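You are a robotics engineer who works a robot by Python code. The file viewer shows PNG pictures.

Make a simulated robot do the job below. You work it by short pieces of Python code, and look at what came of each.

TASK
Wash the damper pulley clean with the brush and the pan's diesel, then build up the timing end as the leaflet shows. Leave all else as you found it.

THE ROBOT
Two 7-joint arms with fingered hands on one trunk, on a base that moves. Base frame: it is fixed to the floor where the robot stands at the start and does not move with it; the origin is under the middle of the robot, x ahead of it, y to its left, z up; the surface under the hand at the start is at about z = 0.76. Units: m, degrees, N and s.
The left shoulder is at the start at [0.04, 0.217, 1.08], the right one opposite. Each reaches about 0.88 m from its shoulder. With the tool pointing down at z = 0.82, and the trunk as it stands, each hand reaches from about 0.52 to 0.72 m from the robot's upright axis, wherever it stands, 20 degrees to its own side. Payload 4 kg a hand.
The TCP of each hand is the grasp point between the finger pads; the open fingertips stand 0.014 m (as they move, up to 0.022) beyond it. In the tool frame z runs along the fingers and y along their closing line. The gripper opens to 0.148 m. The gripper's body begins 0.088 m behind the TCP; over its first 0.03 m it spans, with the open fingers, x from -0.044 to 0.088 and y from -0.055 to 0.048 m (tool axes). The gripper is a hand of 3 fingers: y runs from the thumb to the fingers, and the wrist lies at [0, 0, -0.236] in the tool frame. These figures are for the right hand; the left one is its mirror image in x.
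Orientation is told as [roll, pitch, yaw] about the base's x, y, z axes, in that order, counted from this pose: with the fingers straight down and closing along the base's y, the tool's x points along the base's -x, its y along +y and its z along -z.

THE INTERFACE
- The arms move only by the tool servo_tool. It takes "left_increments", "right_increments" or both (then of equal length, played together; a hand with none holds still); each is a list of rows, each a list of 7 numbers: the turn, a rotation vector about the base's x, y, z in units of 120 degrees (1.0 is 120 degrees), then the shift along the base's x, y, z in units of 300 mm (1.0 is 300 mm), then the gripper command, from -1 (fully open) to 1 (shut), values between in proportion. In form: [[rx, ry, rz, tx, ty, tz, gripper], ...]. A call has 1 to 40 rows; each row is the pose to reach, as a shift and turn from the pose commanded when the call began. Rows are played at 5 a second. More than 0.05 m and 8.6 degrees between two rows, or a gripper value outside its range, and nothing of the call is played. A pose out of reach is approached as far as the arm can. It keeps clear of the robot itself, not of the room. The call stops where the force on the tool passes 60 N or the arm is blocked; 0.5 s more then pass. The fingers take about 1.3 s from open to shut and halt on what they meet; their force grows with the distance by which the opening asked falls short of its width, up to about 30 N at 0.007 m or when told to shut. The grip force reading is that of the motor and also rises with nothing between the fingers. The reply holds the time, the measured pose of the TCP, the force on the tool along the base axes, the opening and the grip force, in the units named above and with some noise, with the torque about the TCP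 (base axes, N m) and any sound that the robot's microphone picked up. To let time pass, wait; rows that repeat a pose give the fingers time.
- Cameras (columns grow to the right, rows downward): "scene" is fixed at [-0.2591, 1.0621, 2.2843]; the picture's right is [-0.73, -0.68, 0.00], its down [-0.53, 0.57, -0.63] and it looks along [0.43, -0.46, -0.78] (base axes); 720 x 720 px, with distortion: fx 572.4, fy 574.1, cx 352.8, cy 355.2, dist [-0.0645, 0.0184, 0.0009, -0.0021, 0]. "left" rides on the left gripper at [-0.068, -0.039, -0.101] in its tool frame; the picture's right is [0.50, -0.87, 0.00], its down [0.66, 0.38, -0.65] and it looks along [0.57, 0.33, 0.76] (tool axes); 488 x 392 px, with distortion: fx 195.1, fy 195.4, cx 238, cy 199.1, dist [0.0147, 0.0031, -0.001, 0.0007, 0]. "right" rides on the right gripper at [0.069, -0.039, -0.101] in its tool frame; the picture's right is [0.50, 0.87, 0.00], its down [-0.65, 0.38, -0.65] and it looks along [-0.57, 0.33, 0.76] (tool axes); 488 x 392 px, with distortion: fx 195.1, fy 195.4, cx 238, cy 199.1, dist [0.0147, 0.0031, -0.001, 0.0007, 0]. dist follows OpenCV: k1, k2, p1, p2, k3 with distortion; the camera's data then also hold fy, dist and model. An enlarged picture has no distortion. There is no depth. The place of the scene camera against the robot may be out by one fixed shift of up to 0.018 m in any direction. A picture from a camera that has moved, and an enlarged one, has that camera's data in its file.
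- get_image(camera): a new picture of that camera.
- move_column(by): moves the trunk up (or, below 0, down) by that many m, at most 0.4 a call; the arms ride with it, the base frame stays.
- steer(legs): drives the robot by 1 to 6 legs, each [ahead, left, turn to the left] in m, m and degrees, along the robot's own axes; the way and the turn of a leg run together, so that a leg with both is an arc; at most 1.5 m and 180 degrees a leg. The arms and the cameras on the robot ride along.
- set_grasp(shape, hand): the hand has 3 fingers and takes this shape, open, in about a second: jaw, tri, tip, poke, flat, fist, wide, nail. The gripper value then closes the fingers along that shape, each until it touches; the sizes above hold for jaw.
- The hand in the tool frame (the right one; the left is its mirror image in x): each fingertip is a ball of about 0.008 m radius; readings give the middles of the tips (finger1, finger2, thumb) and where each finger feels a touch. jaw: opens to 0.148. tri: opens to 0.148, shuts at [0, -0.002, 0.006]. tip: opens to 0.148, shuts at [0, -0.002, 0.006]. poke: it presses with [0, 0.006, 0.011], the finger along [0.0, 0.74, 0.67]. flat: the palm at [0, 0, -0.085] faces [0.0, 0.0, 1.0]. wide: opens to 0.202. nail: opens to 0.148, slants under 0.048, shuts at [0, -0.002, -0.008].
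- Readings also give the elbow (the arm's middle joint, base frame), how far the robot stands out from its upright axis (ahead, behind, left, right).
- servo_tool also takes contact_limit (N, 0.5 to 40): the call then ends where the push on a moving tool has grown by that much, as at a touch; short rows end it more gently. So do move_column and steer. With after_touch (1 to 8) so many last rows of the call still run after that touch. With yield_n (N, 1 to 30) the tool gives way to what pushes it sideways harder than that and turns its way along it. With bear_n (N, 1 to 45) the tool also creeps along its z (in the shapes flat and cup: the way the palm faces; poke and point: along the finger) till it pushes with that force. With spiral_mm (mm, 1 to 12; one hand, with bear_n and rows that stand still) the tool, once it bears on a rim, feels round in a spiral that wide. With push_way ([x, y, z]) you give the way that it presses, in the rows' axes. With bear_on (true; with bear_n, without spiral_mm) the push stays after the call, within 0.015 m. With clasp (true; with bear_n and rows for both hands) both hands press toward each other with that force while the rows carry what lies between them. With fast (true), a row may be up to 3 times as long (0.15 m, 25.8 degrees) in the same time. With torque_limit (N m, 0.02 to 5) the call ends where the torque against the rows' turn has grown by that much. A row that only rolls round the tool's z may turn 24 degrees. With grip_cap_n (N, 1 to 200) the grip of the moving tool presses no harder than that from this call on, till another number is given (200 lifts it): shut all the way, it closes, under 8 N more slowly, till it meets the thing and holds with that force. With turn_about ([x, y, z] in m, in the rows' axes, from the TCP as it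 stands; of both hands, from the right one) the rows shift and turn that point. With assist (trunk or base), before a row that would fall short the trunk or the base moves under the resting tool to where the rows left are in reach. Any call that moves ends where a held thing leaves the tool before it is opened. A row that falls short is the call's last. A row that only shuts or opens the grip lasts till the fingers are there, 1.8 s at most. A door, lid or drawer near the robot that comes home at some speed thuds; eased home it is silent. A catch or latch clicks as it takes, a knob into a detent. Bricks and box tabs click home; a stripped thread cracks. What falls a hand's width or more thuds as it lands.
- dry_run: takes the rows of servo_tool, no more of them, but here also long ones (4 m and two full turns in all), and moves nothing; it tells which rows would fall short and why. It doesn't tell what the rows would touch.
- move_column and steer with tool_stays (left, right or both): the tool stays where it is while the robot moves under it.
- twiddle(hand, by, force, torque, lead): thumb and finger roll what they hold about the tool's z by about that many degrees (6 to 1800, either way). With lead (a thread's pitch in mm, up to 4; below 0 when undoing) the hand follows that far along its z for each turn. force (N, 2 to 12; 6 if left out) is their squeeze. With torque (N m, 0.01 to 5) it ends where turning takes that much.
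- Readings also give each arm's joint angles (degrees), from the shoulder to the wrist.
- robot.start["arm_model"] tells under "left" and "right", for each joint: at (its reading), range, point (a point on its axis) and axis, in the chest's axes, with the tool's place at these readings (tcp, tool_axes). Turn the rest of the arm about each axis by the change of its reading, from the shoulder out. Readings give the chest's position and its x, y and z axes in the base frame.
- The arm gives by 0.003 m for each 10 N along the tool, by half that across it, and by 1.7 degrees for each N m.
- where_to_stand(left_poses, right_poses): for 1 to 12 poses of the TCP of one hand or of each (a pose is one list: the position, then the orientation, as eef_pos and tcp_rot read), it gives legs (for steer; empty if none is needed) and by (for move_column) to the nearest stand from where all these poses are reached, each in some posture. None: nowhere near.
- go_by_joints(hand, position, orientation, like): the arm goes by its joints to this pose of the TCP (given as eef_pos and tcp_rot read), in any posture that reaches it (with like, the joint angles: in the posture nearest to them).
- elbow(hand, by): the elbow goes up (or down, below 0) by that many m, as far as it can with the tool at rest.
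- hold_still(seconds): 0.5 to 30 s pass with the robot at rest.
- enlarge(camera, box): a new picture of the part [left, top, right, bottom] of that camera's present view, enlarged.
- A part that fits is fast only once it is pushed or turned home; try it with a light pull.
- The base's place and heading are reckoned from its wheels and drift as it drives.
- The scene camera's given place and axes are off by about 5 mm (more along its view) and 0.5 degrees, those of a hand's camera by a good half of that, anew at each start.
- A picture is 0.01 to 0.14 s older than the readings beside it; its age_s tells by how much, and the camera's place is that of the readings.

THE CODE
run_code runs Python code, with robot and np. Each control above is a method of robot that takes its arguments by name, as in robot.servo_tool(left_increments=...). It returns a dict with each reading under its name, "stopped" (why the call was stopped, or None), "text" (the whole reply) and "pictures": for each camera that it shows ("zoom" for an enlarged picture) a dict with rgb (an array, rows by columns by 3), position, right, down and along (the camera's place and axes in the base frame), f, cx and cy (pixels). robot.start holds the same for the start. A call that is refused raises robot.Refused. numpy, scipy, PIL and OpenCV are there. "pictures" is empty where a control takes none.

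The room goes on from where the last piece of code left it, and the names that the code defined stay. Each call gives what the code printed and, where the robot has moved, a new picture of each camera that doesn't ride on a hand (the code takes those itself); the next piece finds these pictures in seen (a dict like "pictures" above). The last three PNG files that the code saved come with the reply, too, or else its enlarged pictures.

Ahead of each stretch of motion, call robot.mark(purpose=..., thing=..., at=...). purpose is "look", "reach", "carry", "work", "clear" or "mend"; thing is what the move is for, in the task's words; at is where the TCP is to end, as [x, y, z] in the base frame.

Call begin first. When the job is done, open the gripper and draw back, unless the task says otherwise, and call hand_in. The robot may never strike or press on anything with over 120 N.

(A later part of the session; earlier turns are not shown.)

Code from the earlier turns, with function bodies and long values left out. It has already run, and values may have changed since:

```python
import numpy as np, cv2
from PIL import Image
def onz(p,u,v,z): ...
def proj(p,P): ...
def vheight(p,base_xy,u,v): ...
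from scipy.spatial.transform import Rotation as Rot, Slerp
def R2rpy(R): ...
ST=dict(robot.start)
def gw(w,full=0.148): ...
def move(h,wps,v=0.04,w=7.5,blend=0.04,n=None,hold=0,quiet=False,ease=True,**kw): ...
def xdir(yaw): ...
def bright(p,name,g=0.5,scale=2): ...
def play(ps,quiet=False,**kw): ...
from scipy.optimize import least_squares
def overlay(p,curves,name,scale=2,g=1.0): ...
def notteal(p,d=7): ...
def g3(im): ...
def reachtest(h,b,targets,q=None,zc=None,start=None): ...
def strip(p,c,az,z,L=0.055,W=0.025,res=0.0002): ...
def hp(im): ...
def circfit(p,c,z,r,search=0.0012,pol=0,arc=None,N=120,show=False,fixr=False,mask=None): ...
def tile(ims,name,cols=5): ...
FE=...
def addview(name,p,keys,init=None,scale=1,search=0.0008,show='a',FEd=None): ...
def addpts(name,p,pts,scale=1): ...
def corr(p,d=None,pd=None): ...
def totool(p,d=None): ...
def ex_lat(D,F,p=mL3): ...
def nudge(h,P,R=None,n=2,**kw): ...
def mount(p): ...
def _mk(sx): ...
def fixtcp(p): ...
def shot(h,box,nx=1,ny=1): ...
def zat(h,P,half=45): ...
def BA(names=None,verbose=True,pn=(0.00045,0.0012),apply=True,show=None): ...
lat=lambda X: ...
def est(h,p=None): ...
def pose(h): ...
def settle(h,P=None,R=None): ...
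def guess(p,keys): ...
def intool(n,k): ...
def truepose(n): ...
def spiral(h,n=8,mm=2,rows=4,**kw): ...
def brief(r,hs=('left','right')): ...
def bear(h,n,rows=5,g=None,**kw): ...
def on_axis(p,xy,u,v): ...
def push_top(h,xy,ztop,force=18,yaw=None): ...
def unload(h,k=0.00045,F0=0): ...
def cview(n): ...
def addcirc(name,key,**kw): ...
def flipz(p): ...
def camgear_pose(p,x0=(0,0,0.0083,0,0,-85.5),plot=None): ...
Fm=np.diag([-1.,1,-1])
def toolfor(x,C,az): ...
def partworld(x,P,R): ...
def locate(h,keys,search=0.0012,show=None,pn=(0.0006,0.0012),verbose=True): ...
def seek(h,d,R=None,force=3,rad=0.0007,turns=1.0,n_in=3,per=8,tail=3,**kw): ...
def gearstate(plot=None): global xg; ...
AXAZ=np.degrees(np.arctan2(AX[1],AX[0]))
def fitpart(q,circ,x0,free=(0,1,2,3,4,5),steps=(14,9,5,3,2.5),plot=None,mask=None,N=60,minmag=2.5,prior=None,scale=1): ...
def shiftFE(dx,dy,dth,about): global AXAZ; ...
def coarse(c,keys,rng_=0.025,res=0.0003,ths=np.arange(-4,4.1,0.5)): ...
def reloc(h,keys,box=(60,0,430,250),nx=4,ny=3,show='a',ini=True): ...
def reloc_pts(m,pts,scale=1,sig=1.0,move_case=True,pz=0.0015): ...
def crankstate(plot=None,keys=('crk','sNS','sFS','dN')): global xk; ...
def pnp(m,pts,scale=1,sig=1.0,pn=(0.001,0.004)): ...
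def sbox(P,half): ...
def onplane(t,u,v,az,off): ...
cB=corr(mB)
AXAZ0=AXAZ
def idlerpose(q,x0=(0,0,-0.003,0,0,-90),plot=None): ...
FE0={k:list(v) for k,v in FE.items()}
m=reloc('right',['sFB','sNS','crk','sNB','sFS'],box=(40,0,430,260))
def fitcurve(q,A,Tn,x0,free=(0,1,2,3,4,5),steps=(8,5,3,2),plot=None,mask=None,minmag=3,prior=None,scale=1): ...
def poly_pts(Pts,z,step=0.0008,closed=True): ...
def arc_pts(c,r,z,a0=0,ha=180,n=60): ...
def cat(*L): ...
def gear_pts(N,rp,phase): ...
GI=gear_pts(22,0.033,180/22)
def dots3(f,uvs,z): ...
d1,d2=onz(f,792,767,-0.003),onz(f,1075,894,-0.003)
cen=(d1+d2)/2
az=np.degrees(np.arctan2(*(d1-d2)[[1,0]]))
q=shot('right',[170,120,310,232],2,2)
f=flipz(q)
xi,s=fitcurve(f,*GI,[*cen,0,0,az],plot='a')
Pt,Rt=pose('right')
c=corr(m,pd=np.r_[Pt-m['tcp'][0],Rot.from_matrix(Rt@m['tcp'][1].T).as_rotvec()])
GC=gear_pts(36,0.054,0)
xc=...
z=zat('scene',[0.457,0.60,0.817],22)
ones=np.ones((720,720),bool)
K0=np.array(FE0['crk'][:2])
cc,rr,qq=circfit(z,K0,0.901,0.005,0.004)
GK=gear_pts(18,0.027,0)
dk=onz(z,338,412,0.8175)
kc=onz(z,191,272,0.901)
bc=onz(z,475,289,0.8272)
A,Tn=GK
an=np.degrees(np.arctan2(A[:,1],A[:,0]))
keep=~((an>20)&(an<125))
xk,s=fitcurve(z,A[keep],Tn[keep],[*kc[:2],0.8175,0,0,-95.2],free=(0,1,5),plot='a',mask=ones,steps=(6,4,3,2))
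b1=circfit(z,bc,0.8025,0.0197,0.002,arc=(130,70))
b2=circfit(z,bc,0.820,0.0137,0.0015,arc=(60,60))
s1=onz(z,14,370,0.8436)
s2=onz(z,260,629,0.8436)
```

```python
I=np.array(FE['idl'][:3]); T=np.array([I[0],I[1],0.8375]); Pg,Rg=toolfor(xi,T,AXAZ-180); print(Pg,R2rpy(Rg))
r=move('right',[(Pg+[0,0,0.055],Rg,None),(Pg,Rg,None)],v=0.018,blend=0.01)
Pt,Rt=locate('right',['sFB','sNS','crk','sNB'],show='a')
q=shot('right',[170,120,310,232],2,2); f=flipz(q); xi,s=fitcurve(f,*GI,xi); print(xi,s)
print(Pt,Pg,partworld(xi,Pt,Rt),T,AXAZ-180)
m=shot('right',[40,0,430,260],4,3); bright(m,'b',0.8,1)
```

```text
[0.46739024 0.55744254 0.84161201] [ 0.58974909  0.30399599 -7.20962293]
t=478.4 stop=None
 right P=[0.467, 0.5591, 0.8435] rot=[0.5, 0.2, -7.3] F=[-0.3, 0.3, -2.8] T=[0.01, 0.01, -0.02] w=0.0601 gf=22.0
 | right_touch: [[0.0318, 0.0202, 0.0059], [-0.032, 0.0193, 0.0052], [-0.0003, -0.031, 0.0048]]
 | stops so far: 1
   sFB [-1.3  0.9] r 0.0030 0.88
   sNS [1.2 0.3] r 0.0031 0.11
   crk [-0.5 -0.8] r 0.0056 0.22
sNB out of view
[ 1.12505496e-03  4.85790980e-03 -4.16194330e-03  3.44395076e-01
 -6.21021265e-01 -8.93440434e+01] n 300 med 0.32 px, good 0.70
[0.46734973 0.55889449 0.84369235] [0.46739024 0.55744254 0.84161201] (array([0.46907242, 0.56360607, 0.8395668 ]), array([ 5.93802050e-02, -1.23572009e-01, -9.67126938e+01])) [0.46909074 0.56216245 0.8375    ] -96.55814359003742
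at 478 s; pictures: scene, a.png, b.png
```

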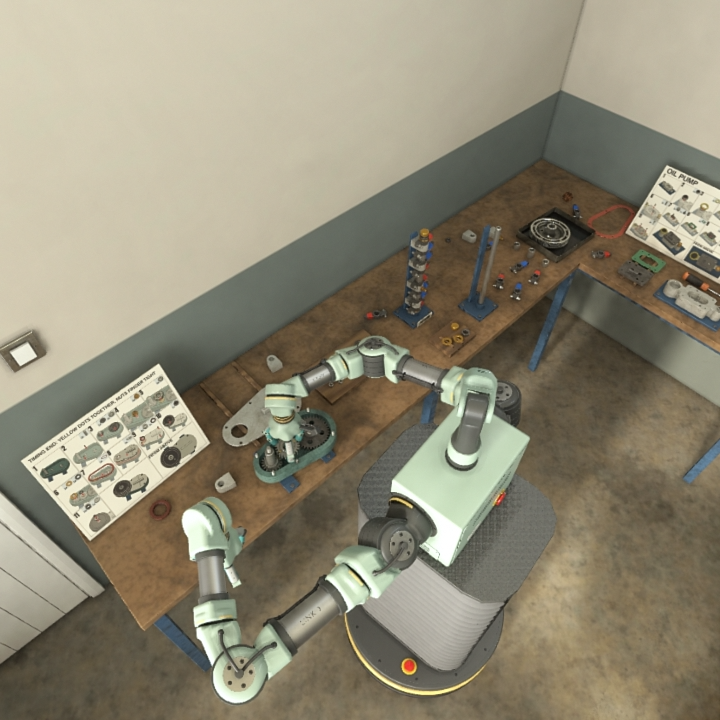

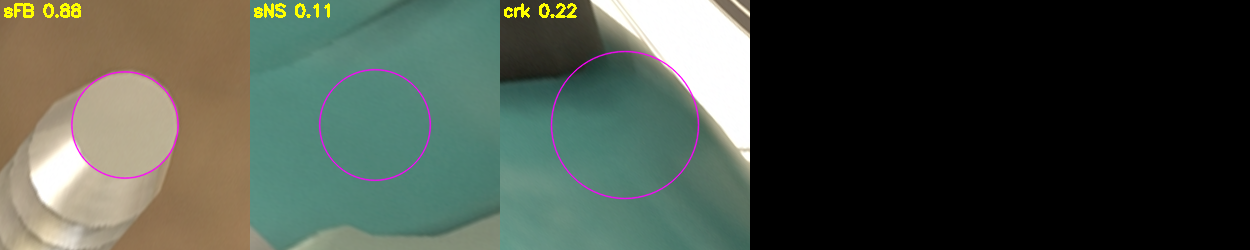

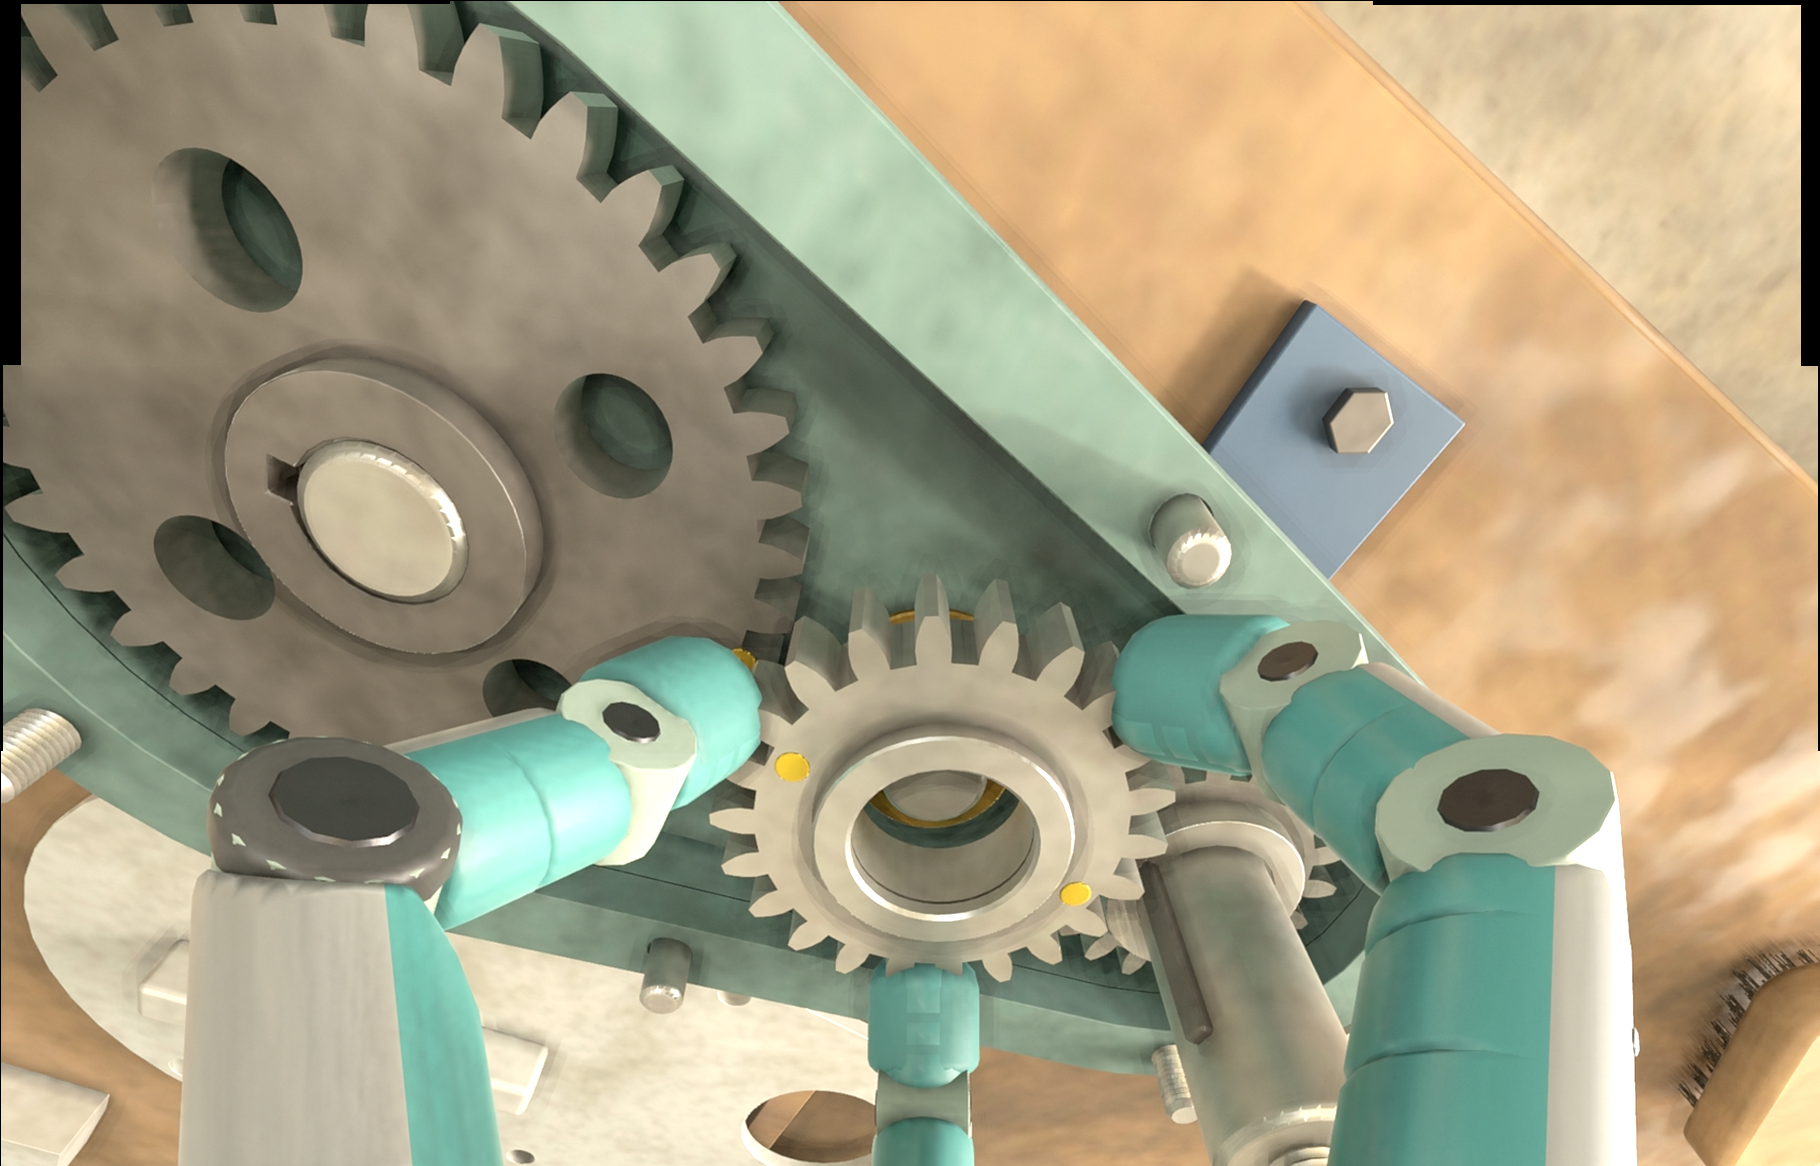

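```python
def toflip(X,P,R): return Fm@R.T@(np.array(X)-P)
f=flipz(m); Pt,Rt=pose('right')
Rc=Fm@Rt.T@Rot.from_euler('z',xc[5],degrees=True).as_matrix(); x0=np.r_[toflip(xc[:3],Pt,Rt),Rot.from_matrix(Rc).as_euler('xyz',degrees=True)]
A,Tn=GC; an=np.degrees(np.arctan2(A[:,1],A[:,0])); keep=np.abs(an)>25
x1,s=fitcurve(f,A[keep],Tn[keep],x0,plot='a',prior=[0.003,0.003,0.002,0.15,0.15,1]); print(x0,x1,s,sep='\n')
R1=Rot.from_euler('xyz',x1[3:],degrees=True).as_matrix()
Ic=Rot.from_euler('z',-xc[5],degrees=True).as_matrix()@(np.r_[I[:2],0.820]-xc[:3]); It=x1[:3]+R1@Ic; print('bush top in hand',It,'gear axis at that height',xi[:3]+Rot.from_euler('xyz',xi[3:],degrees=True).as_matrix()@[0,0,It[2]-xi[2]], 'angle',x1[5]+(AXAZ-xc[5])-180,xi[5])
qb=flipz(shot('right',[218,150,262,185])); overlay(qb,[It+arc_pts([0,0],0.01377,0)[0]@R1.T,It+arc_pts([0,0],0.0073,0.0072)[0]@R1.T],'b',scale=2,g=0.7)
```

```text
[ 2.91105608e-03 -8.39652300e-02 -2.54547090e-02 -2.84879523e-01
  4.97524869e-01  9.06714685e+01]
[ 2.75994923e-03 -8.34727579e-02 -2.56401346e-02 -1.58435703e-01
  1.23705309e+00  9.07148112e+01]
n 224 med 0.82 px, good 0.56
bush top in hand [ 0.00121589  0.00376648 -0.02502492] gear axis at that height [ 0.00125304  0.00463324 -0.02502331] angle -89.14553539161706 -89.34404338725732
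at 478 s; pictures: a.png, b.png
```

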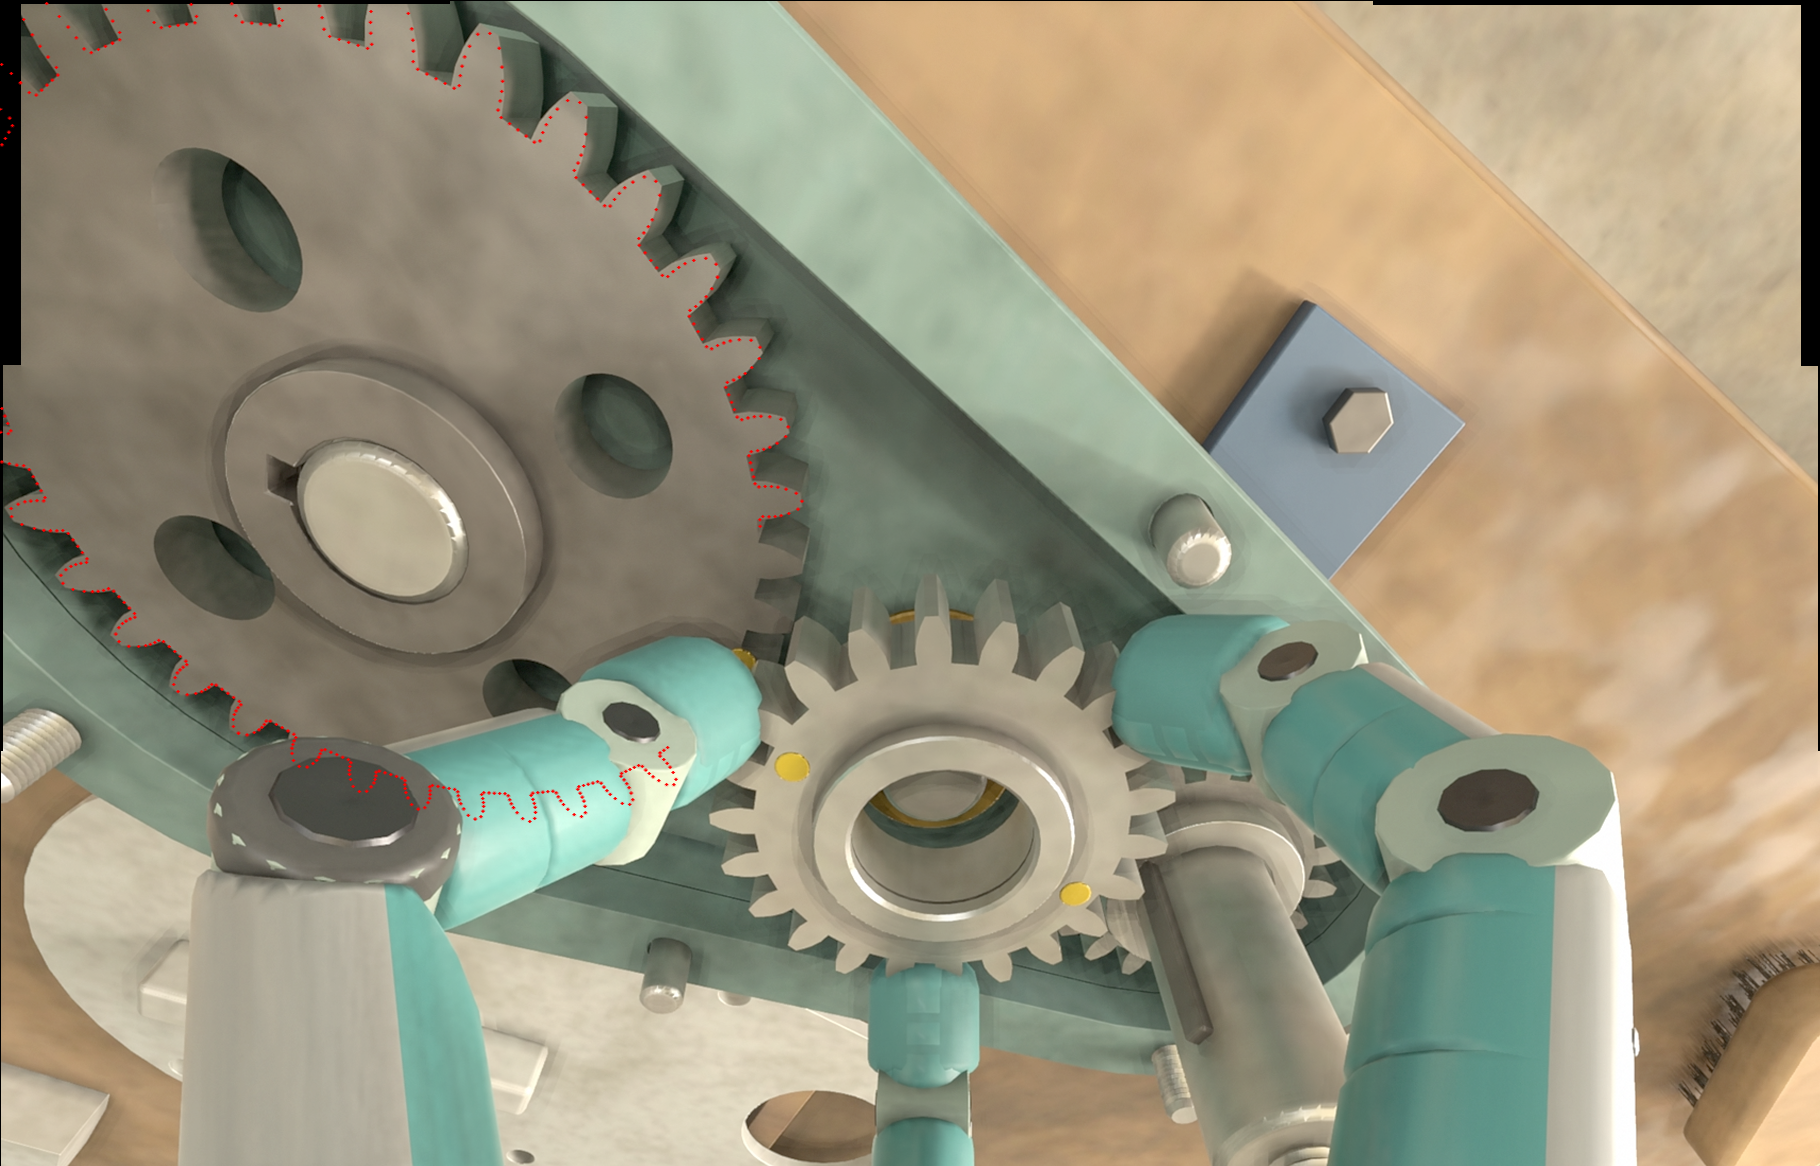

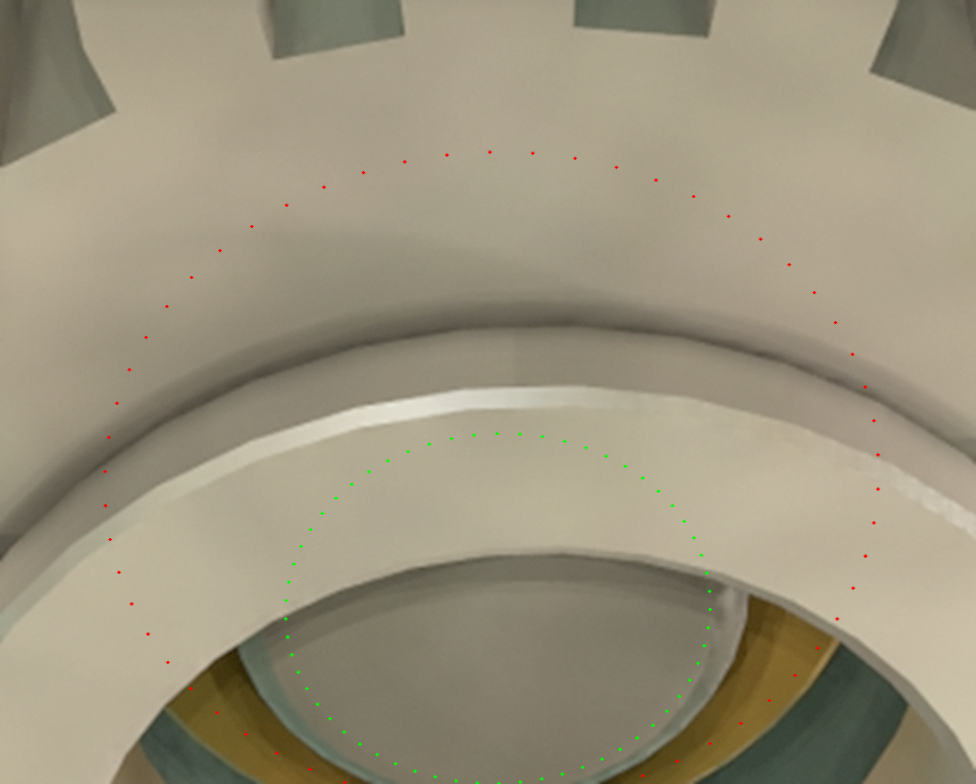

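```python
P,R=pose('right'); R2=Rot.from_euler('z',0.2,degrees=True).as_matrix()@R
r=seek('right',[0.0001,-0.0011],R2,force=3,turns=0,n_in=1,tail=8)
m=shot('right',[140,90,340,260],2,2); bright(m,'a',0.8,1); print(m['tcp'][0])
z=zat('scene',[0.45,0.58,0.82],18); bright(z,'b',0.8,1)
```

```text
t=480.5 stop=None
 right P=[0.4667, 0.5585, 0.8319] rot=[0.5, 0.2, -7.3] F=[0.6, 1.1, -1.7] T=[0.03, 0.03, -0.02] w=0.0601 gf=22.0
 | right_mean force: [0.24, 0.33, -2.95]
 | right_touch: [[0.0322, 0.0197, 0.0061], [-0.0316, 0.0188, 0.0052], [-0.0008, -0.0306, 0.0056]]
 | stops so far: 1
[0.46775314 0.55906662 0.83062168]
at 480 s; pictures: scene, a.png, b.png
```

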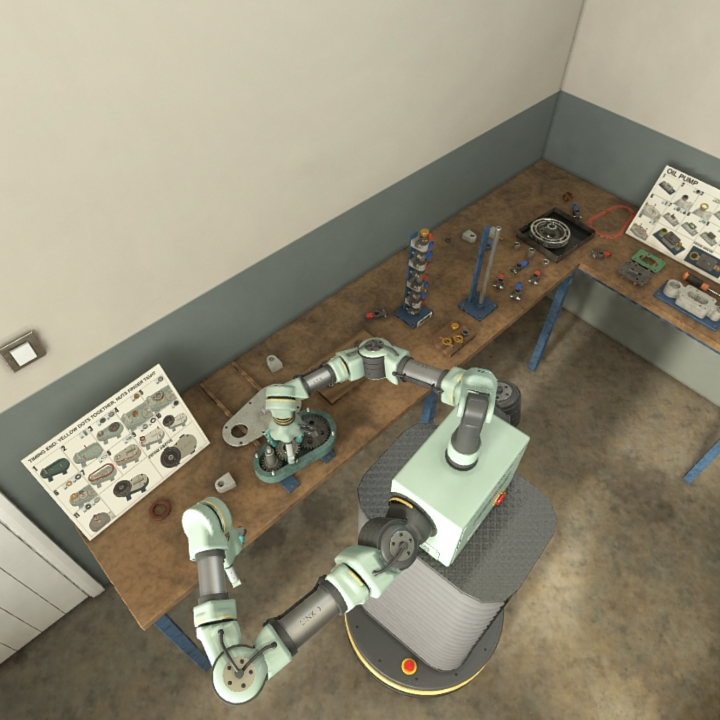

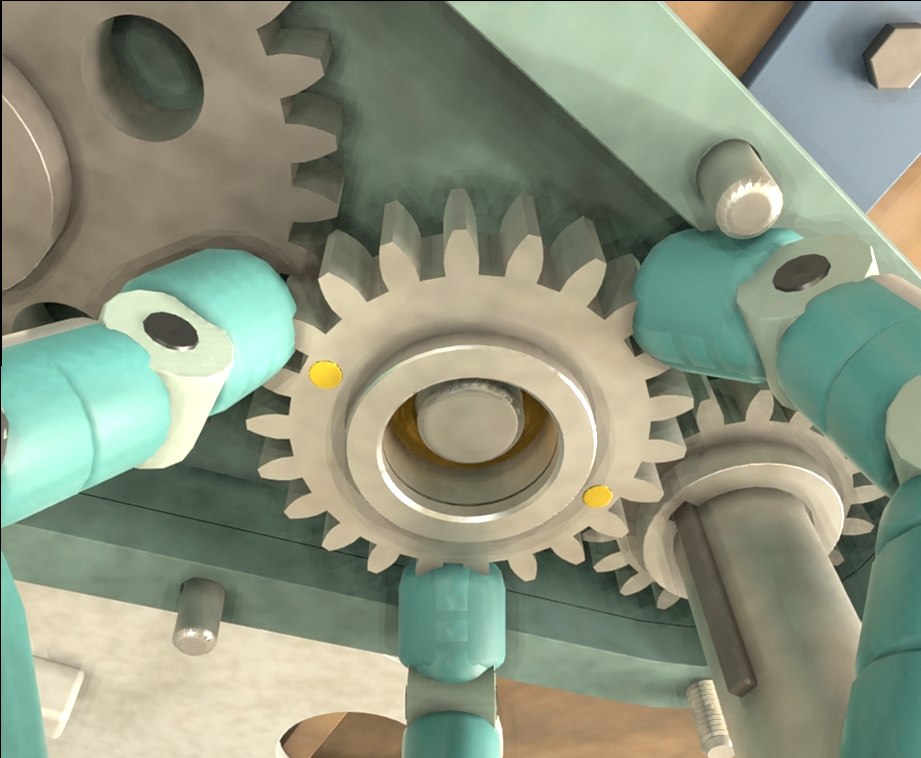

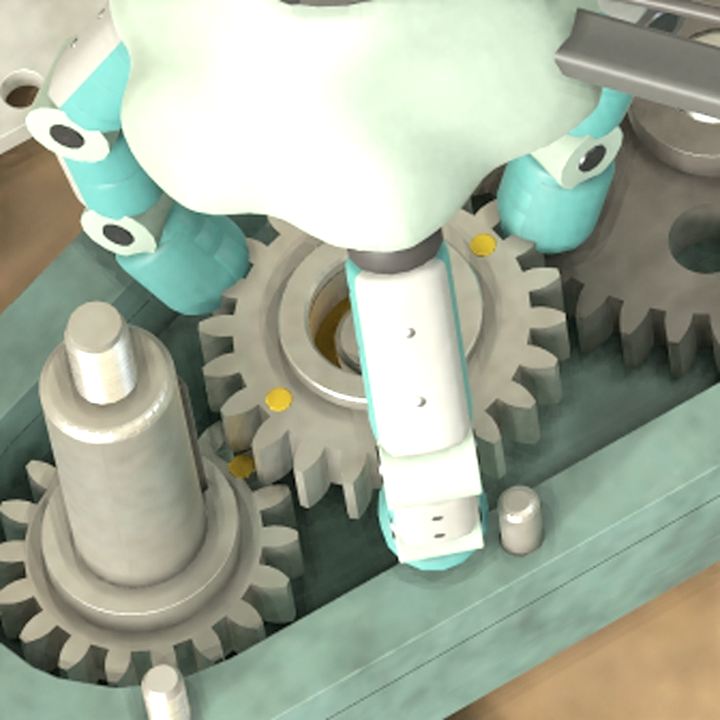

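```python
P,R=est('right'); settle('right',P-[0,0,0.001],R)
robot.mark(purpose='clear',thing='idler gear',at=[P[0],P[1],0.92])
r=play({'right':[(P+[0,0,0.001],R,gw(0.068))]*3+[(P+[0,0,0.003],R,gw(0.070)),(P+[0,0,0.01],R,gw(0.072)),(P+[0,0,0.025],R,gw(0.074)),(P+[0,-0.003,0.05],R,gw(0.074)),(P+[0,-0.01,0.075],R,gw(0.074)),(P+[0.003,-0.02,0.088],R,gw(0.074))]})
m=shot('right',[120,60,380,250],3,3); bright(m,'a',0.8,1)
```

```text
t=482.7 stop=None
 right P=[0.4691, 0.5397, 0.9202] rot=[0.6, 0.2, -7.3] F=[0.9, 0.0, -0.2] T=[-0.01, -0.01, -0.02] w=0.0751 gf=0.1
 | stops so far: 1
at 483 s; pictures: scene, a.png
```

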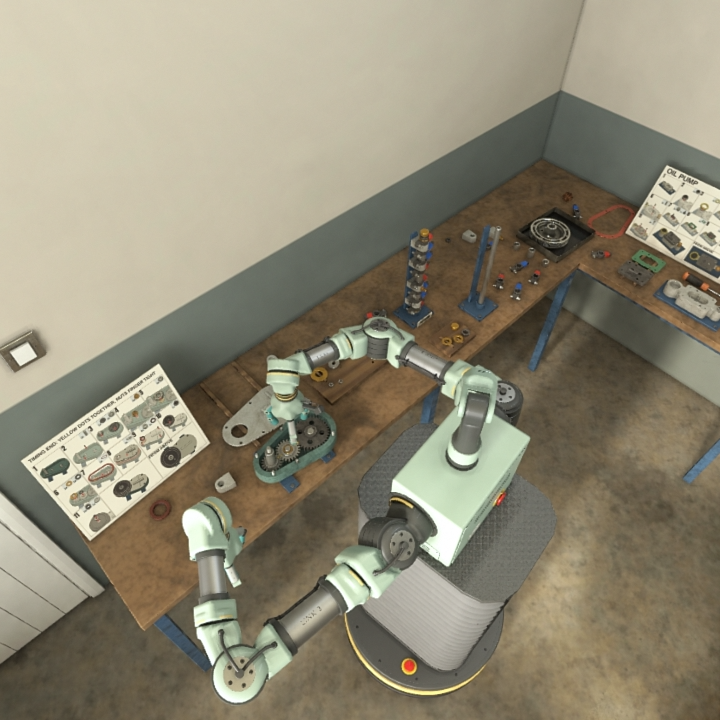

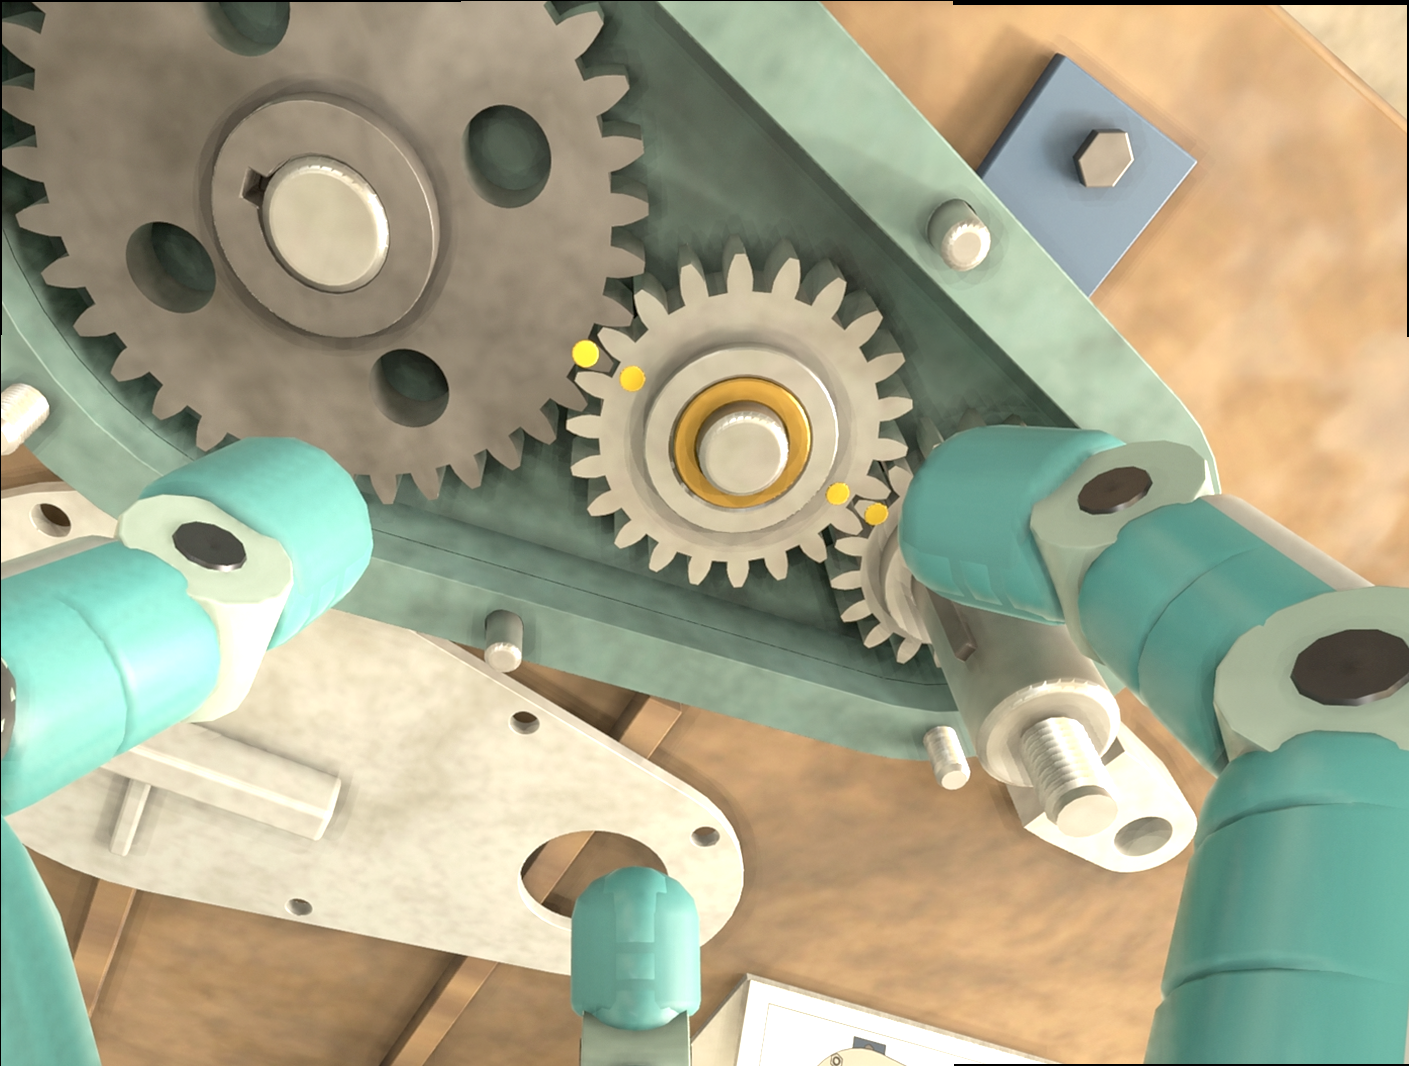

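```python
z=zat('scene',[0.585,0.27,0.785],18); bright(z,'a',0.8,1)
sub=dict(cB); 
im=np.asarray(cB['rgb'])[660:960,800:1220]; Image.fromarray(cv2.resize(((im/255.)**0.8*255).astype(np.uint8),None,fx=3,fy=3,interpolation=cv2.INTER_CUBIC)).save('b.png')
for zz in(0.784,0.787,0.790):
    X=onz(cB,1082,868,zz); print(zz,circfit(cB,X,zz,0.028,0.002,arc=(25,85)),circfit(cB,X,zz,0.013,0.0015,arc=(-155,80)))
```

```text
0.784 (array([0.5913244 , 0.29339461, 0.784     ]), np.float64(0.028347937933789202), 0.79) (array([0.59120871, 0.29362125, 0.784     ]), np.float64(0.013170732478418684), 1.0)
0.787 (array([0.58864817, 0.29107155, 0.787     ]), np.float64(0.027783953251687647), 0.82) (array([0.58846464, 0.2913009 , 0.787     ]), np.float64(0.012906921851338522), 0.98)
0.79 (array([0.58594783, 0.28878252, 0.79      ]), np.float64(0.02722548892859882), 0.75) (array([0.58572172, 0.28895859, 0.79      ]), np.float64(0.012660618165251944), 1.0)
at 483 s; pictures: a.png, b.png
```

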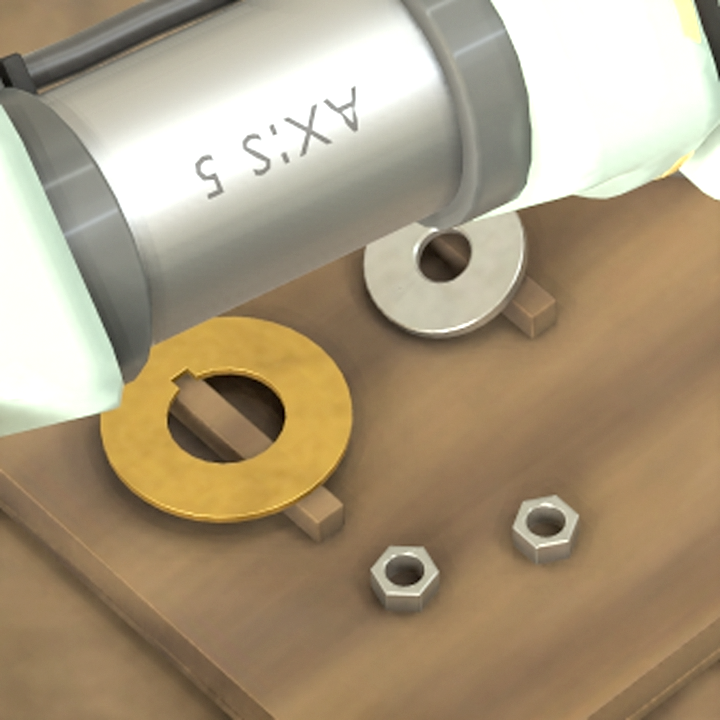

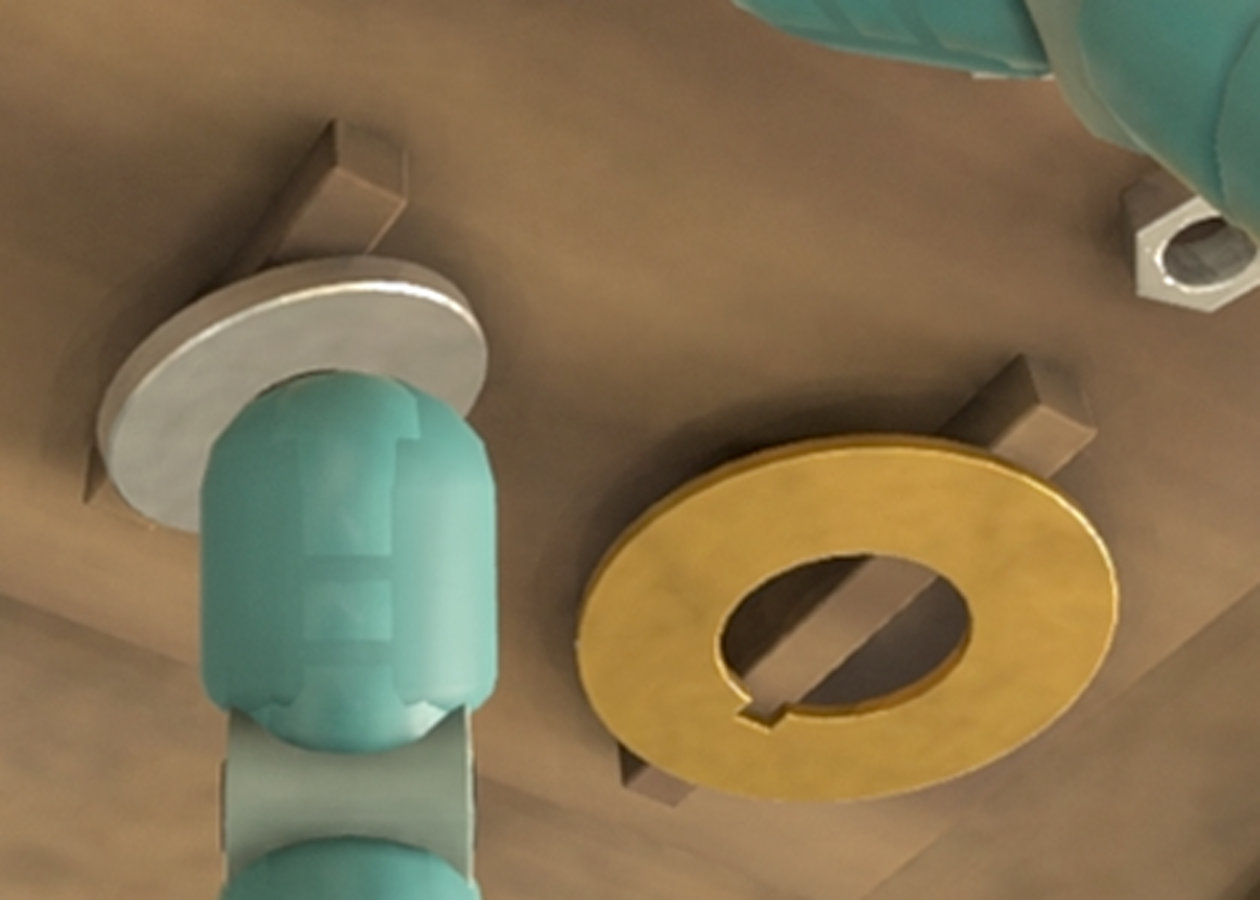

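```python
cr=lambda u,v:(800+u/3,660+v/3)
b1=onz(cB,*cr(1022,355),0.777); print(b1,vheight(cB,b1[:2],*cr(1040,403)))
b2=onz(cB,*cr(335,120),0.777); print(b2,vheight(cB,b2[:2],*cr(338,166)))
zs=0.7865; S0,rs,_=circfit(cB,onz(cB,1082,868,zs),zs,0.013,0.0015,arc=(-155,80)); n1_=onz(cB,*cr(738,714),zs); n2_=onz(cB,*cr(771,729),zs); nn=(n1_+n2_)/2-S0; print(S0,rs,np.linalg.norm(n1_-n2_),np.linalg.norm(nn),np.degrees(np.arctan2(nn[1],nn[0])))
def old2new(X):
    a0,a1=np.array(FE0['crk'][:2]),np.array(FE['crk'][:2]); return np.r_[Rot.from_euler('z',AXAZ-AXAZ0,degrees=True).as_matrix()[:2,:2]@(np.array(X[:2])-a0)+a1,X[2]]
S=old2new(S0); NAZ=np.degrees(np.arctan2(nn[1],nn[0]))+AXAZ-AXAZ0; print(S,NAZ)
b=ST['robot x, y, heading']; print(ST['right_joint angles'])
reachtest('right',b,[('mid',[0.54,0.42,0.83],85),('slinger',S,NAZ+179),('crank',[*FE['crk'][:2],0.84],AXAZ),('thr',FE['thr'][:3],AXAZ+30),('post',[*FE['idl'][:2],0.83],AXAZ+30)]);
```

```text
[0.55437175 0.29141991 0.777     ] [0.55416835 0.29160146 0.78400093]
[0.55792485 0.21833711 0.777     ] [0.55776354 0.21870798 0.78384465]
[0.58890638 0.29168784 0.7865    ] 0.012944893539321186 0.0046030877050257536 0.016004988685626057 -4.042481701505039
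[0.59859824 0.28380449 0.7865    ] -5.403244540290032
[86.3, 4.2, -82.3, 80.9, -134.8, 118.3, 133.8]
  mid        q [  85.   15.  -97.   69. -121.   96.   31.] elbow [0.36 0.21 1.11] err 0.000 clr 0.313
  slinger    q [  84.   20. -106.   49. -108.   86.  -79.] elbow [0.35 0.18 1.1 ] err 0.000 clr 0.28
  crank      q [  84.  -11.  -96.   57. -122.  100.   45.] elbow [0.35 0.37 1.11] err 0.000 clr 0.292
  thr        q [  81.   35. -103.   44. -107.   87.  -40.] elbow [0.31 0.09 1.09] err 0.000 clr 0.162
  post       q [  86.   -1. -100.   72. -120.   95.   22.] elbow [0.36 0.31 1.12] err 0.000 clr 0.175
at 483 s; pictures: none, as the robot has not moved
```

```python
S[2]=0.7856
robot.mark(purpose='reach',thing='brass slinger',at=[S[0],S[1],0.792])
r=move('right',[([0.55,0.41,0.905],[0,0,80],None),([S[0],S[1],0.822],[0,0,163],gw(0.072))],v=0.03,w=12,blend=0.05,fast=True,hold=1)
q=shot('right',[160,90,320,220],2,2); c=corr(q); bright(q,'a',0.8,1)
def slinger_pts():
    a=np.degrees(np.arcsin(0.0023/0.013))
    return cat(arc_pts([0,0],0.0279,0,n=90),arc_pts([0,0],0.013,0,180,180-a-3,n=60),poly_pts([(0.0128,-0.0023),(0.0160,-0.0023),(0.0160,0.0023),(0.0128,0.0023)],0,0.0004,False))
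SL=slinger_pts()
c0,r0,_=circfit(c,S,S[2],0.013,0.003); print(c0,r0)
xs,s=fitcurve(c,*SL,[*c0,0,0,NAZ],plot='b'); print(xs,s)
```

```text
t=486.5 stop=None
 right P=[0.5988, 0.2817, 0.822] rot=[-0.1, -0.1, 163.3] F=[-0.4, 0.2, 0.1] T=[0.0, -0.01, 0.03] w=0.0717 gf=0.1
 | stops so far: 1
[0.6026327 0.2849503 0.7856   ] 0.013429609404021221
[ 0.60373712  0.28518778  0.78753277  0.30606044 -0.08301785 -6.79265563] n 170 med 0.51 px, good 0.76
at 487 s; pictures: scene, a.png, b.png
```

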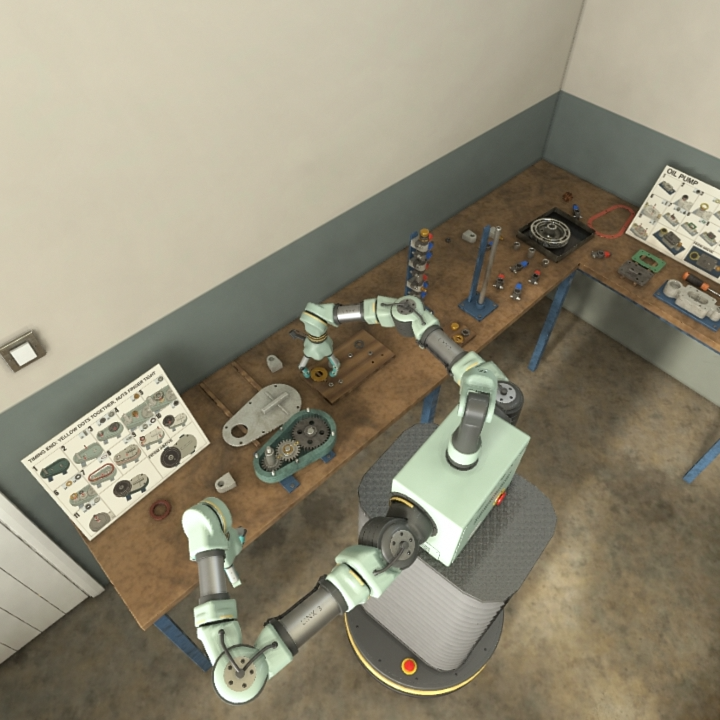

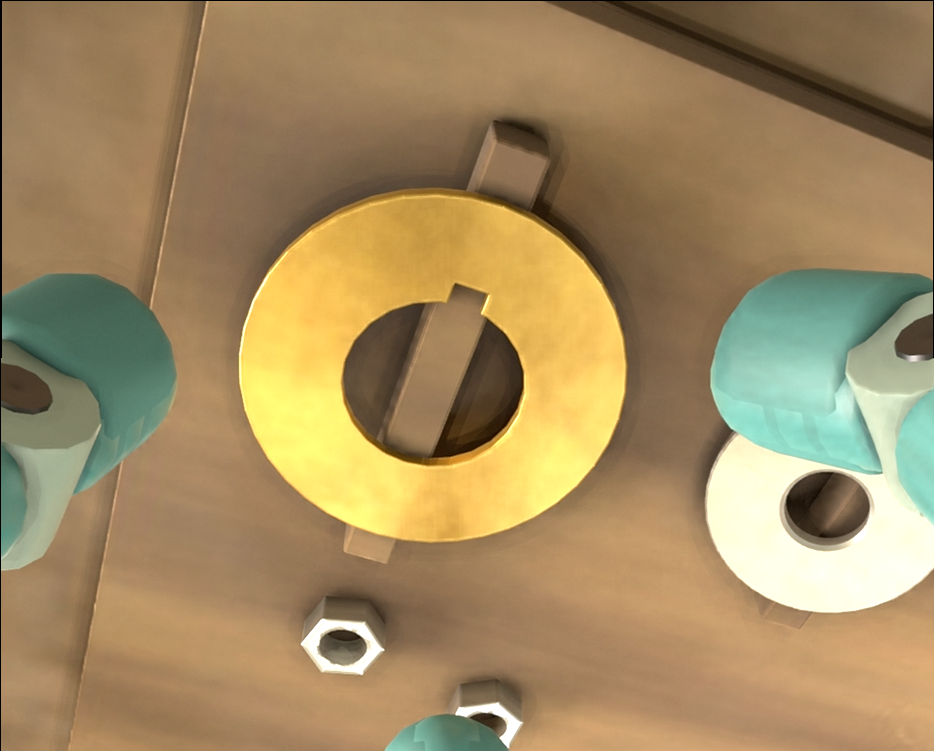

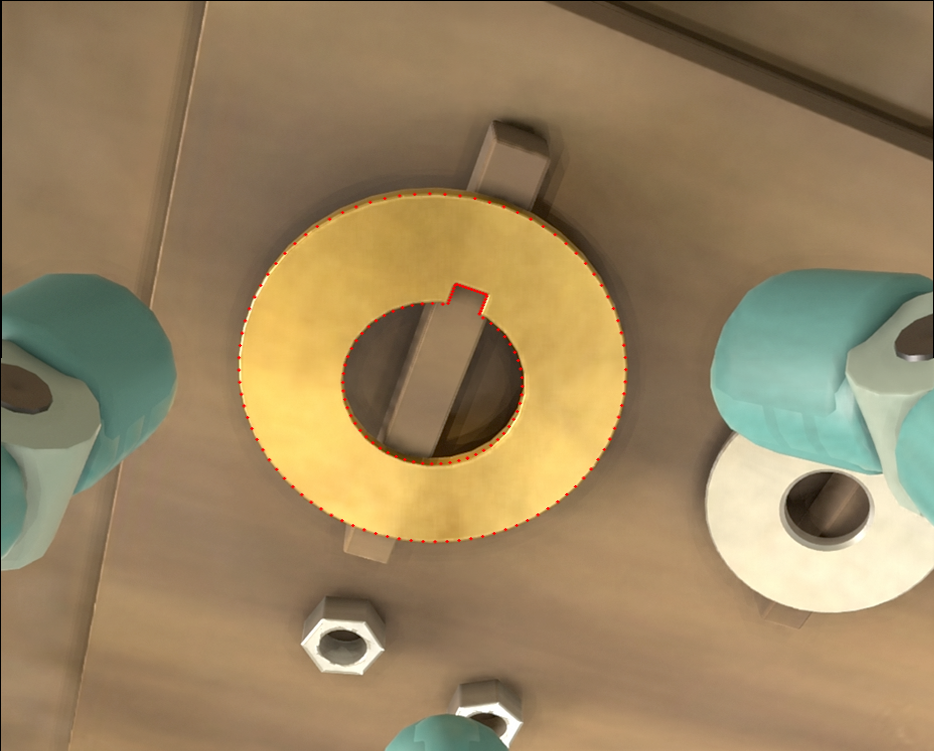

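```python
S=np.array([0.6030,0.2851,0.7858]); settle('right',*q['tcp'])
r=move('right',[([S[0],S[1],0.805],[0,0,173.2],gw(0.068)),([S[0],S[1],0.7935],[0,0,173.2],gw(0.066))],v=0.014,blend=0.004,quiet=True)
r=bear('right',2.5,4)
q=shot('right',[160,110,320,240],2,2); bright(q,'a',0.8,1); f=flipz(q)
x0=[0,0,-0.006,0,0,180]; c0,r0,_=circfit(f,[0,0],-0.006,0.013,0.003); x,s=fitcurve(f,*SL,[*c0,0,0,180],plot='b'); print(x,s,q['tcp'][0])
```

```text
t=488.9 stop=None
 right P=[0.6023, 0.286, 0.7913] rot=[0.0, 0.0, 173.1] F=[-0.4, 0.1, 3.0] T=[-0.05, 0.1, 0.01] w=0.0675 gf=0.0
 | right_mean force: [-0.24, -0.3, 0.45]
 | right_touch: [[0.0358, 0.0202, 0.0148], [-0.0356, 0.0212, 0.0157], -]
 | stops so far: 1
[-3.34417025e-04  1.74682259e-04 -4.59781037e-03  2.32626739e-01
  2.22302443e-01  1.80801699e+02] n 170 med 0.48 px, good 0.72 [0.60144547 0.28526668 0.79100699]
at 489 s; pictures: scene, a.png, b.png
```

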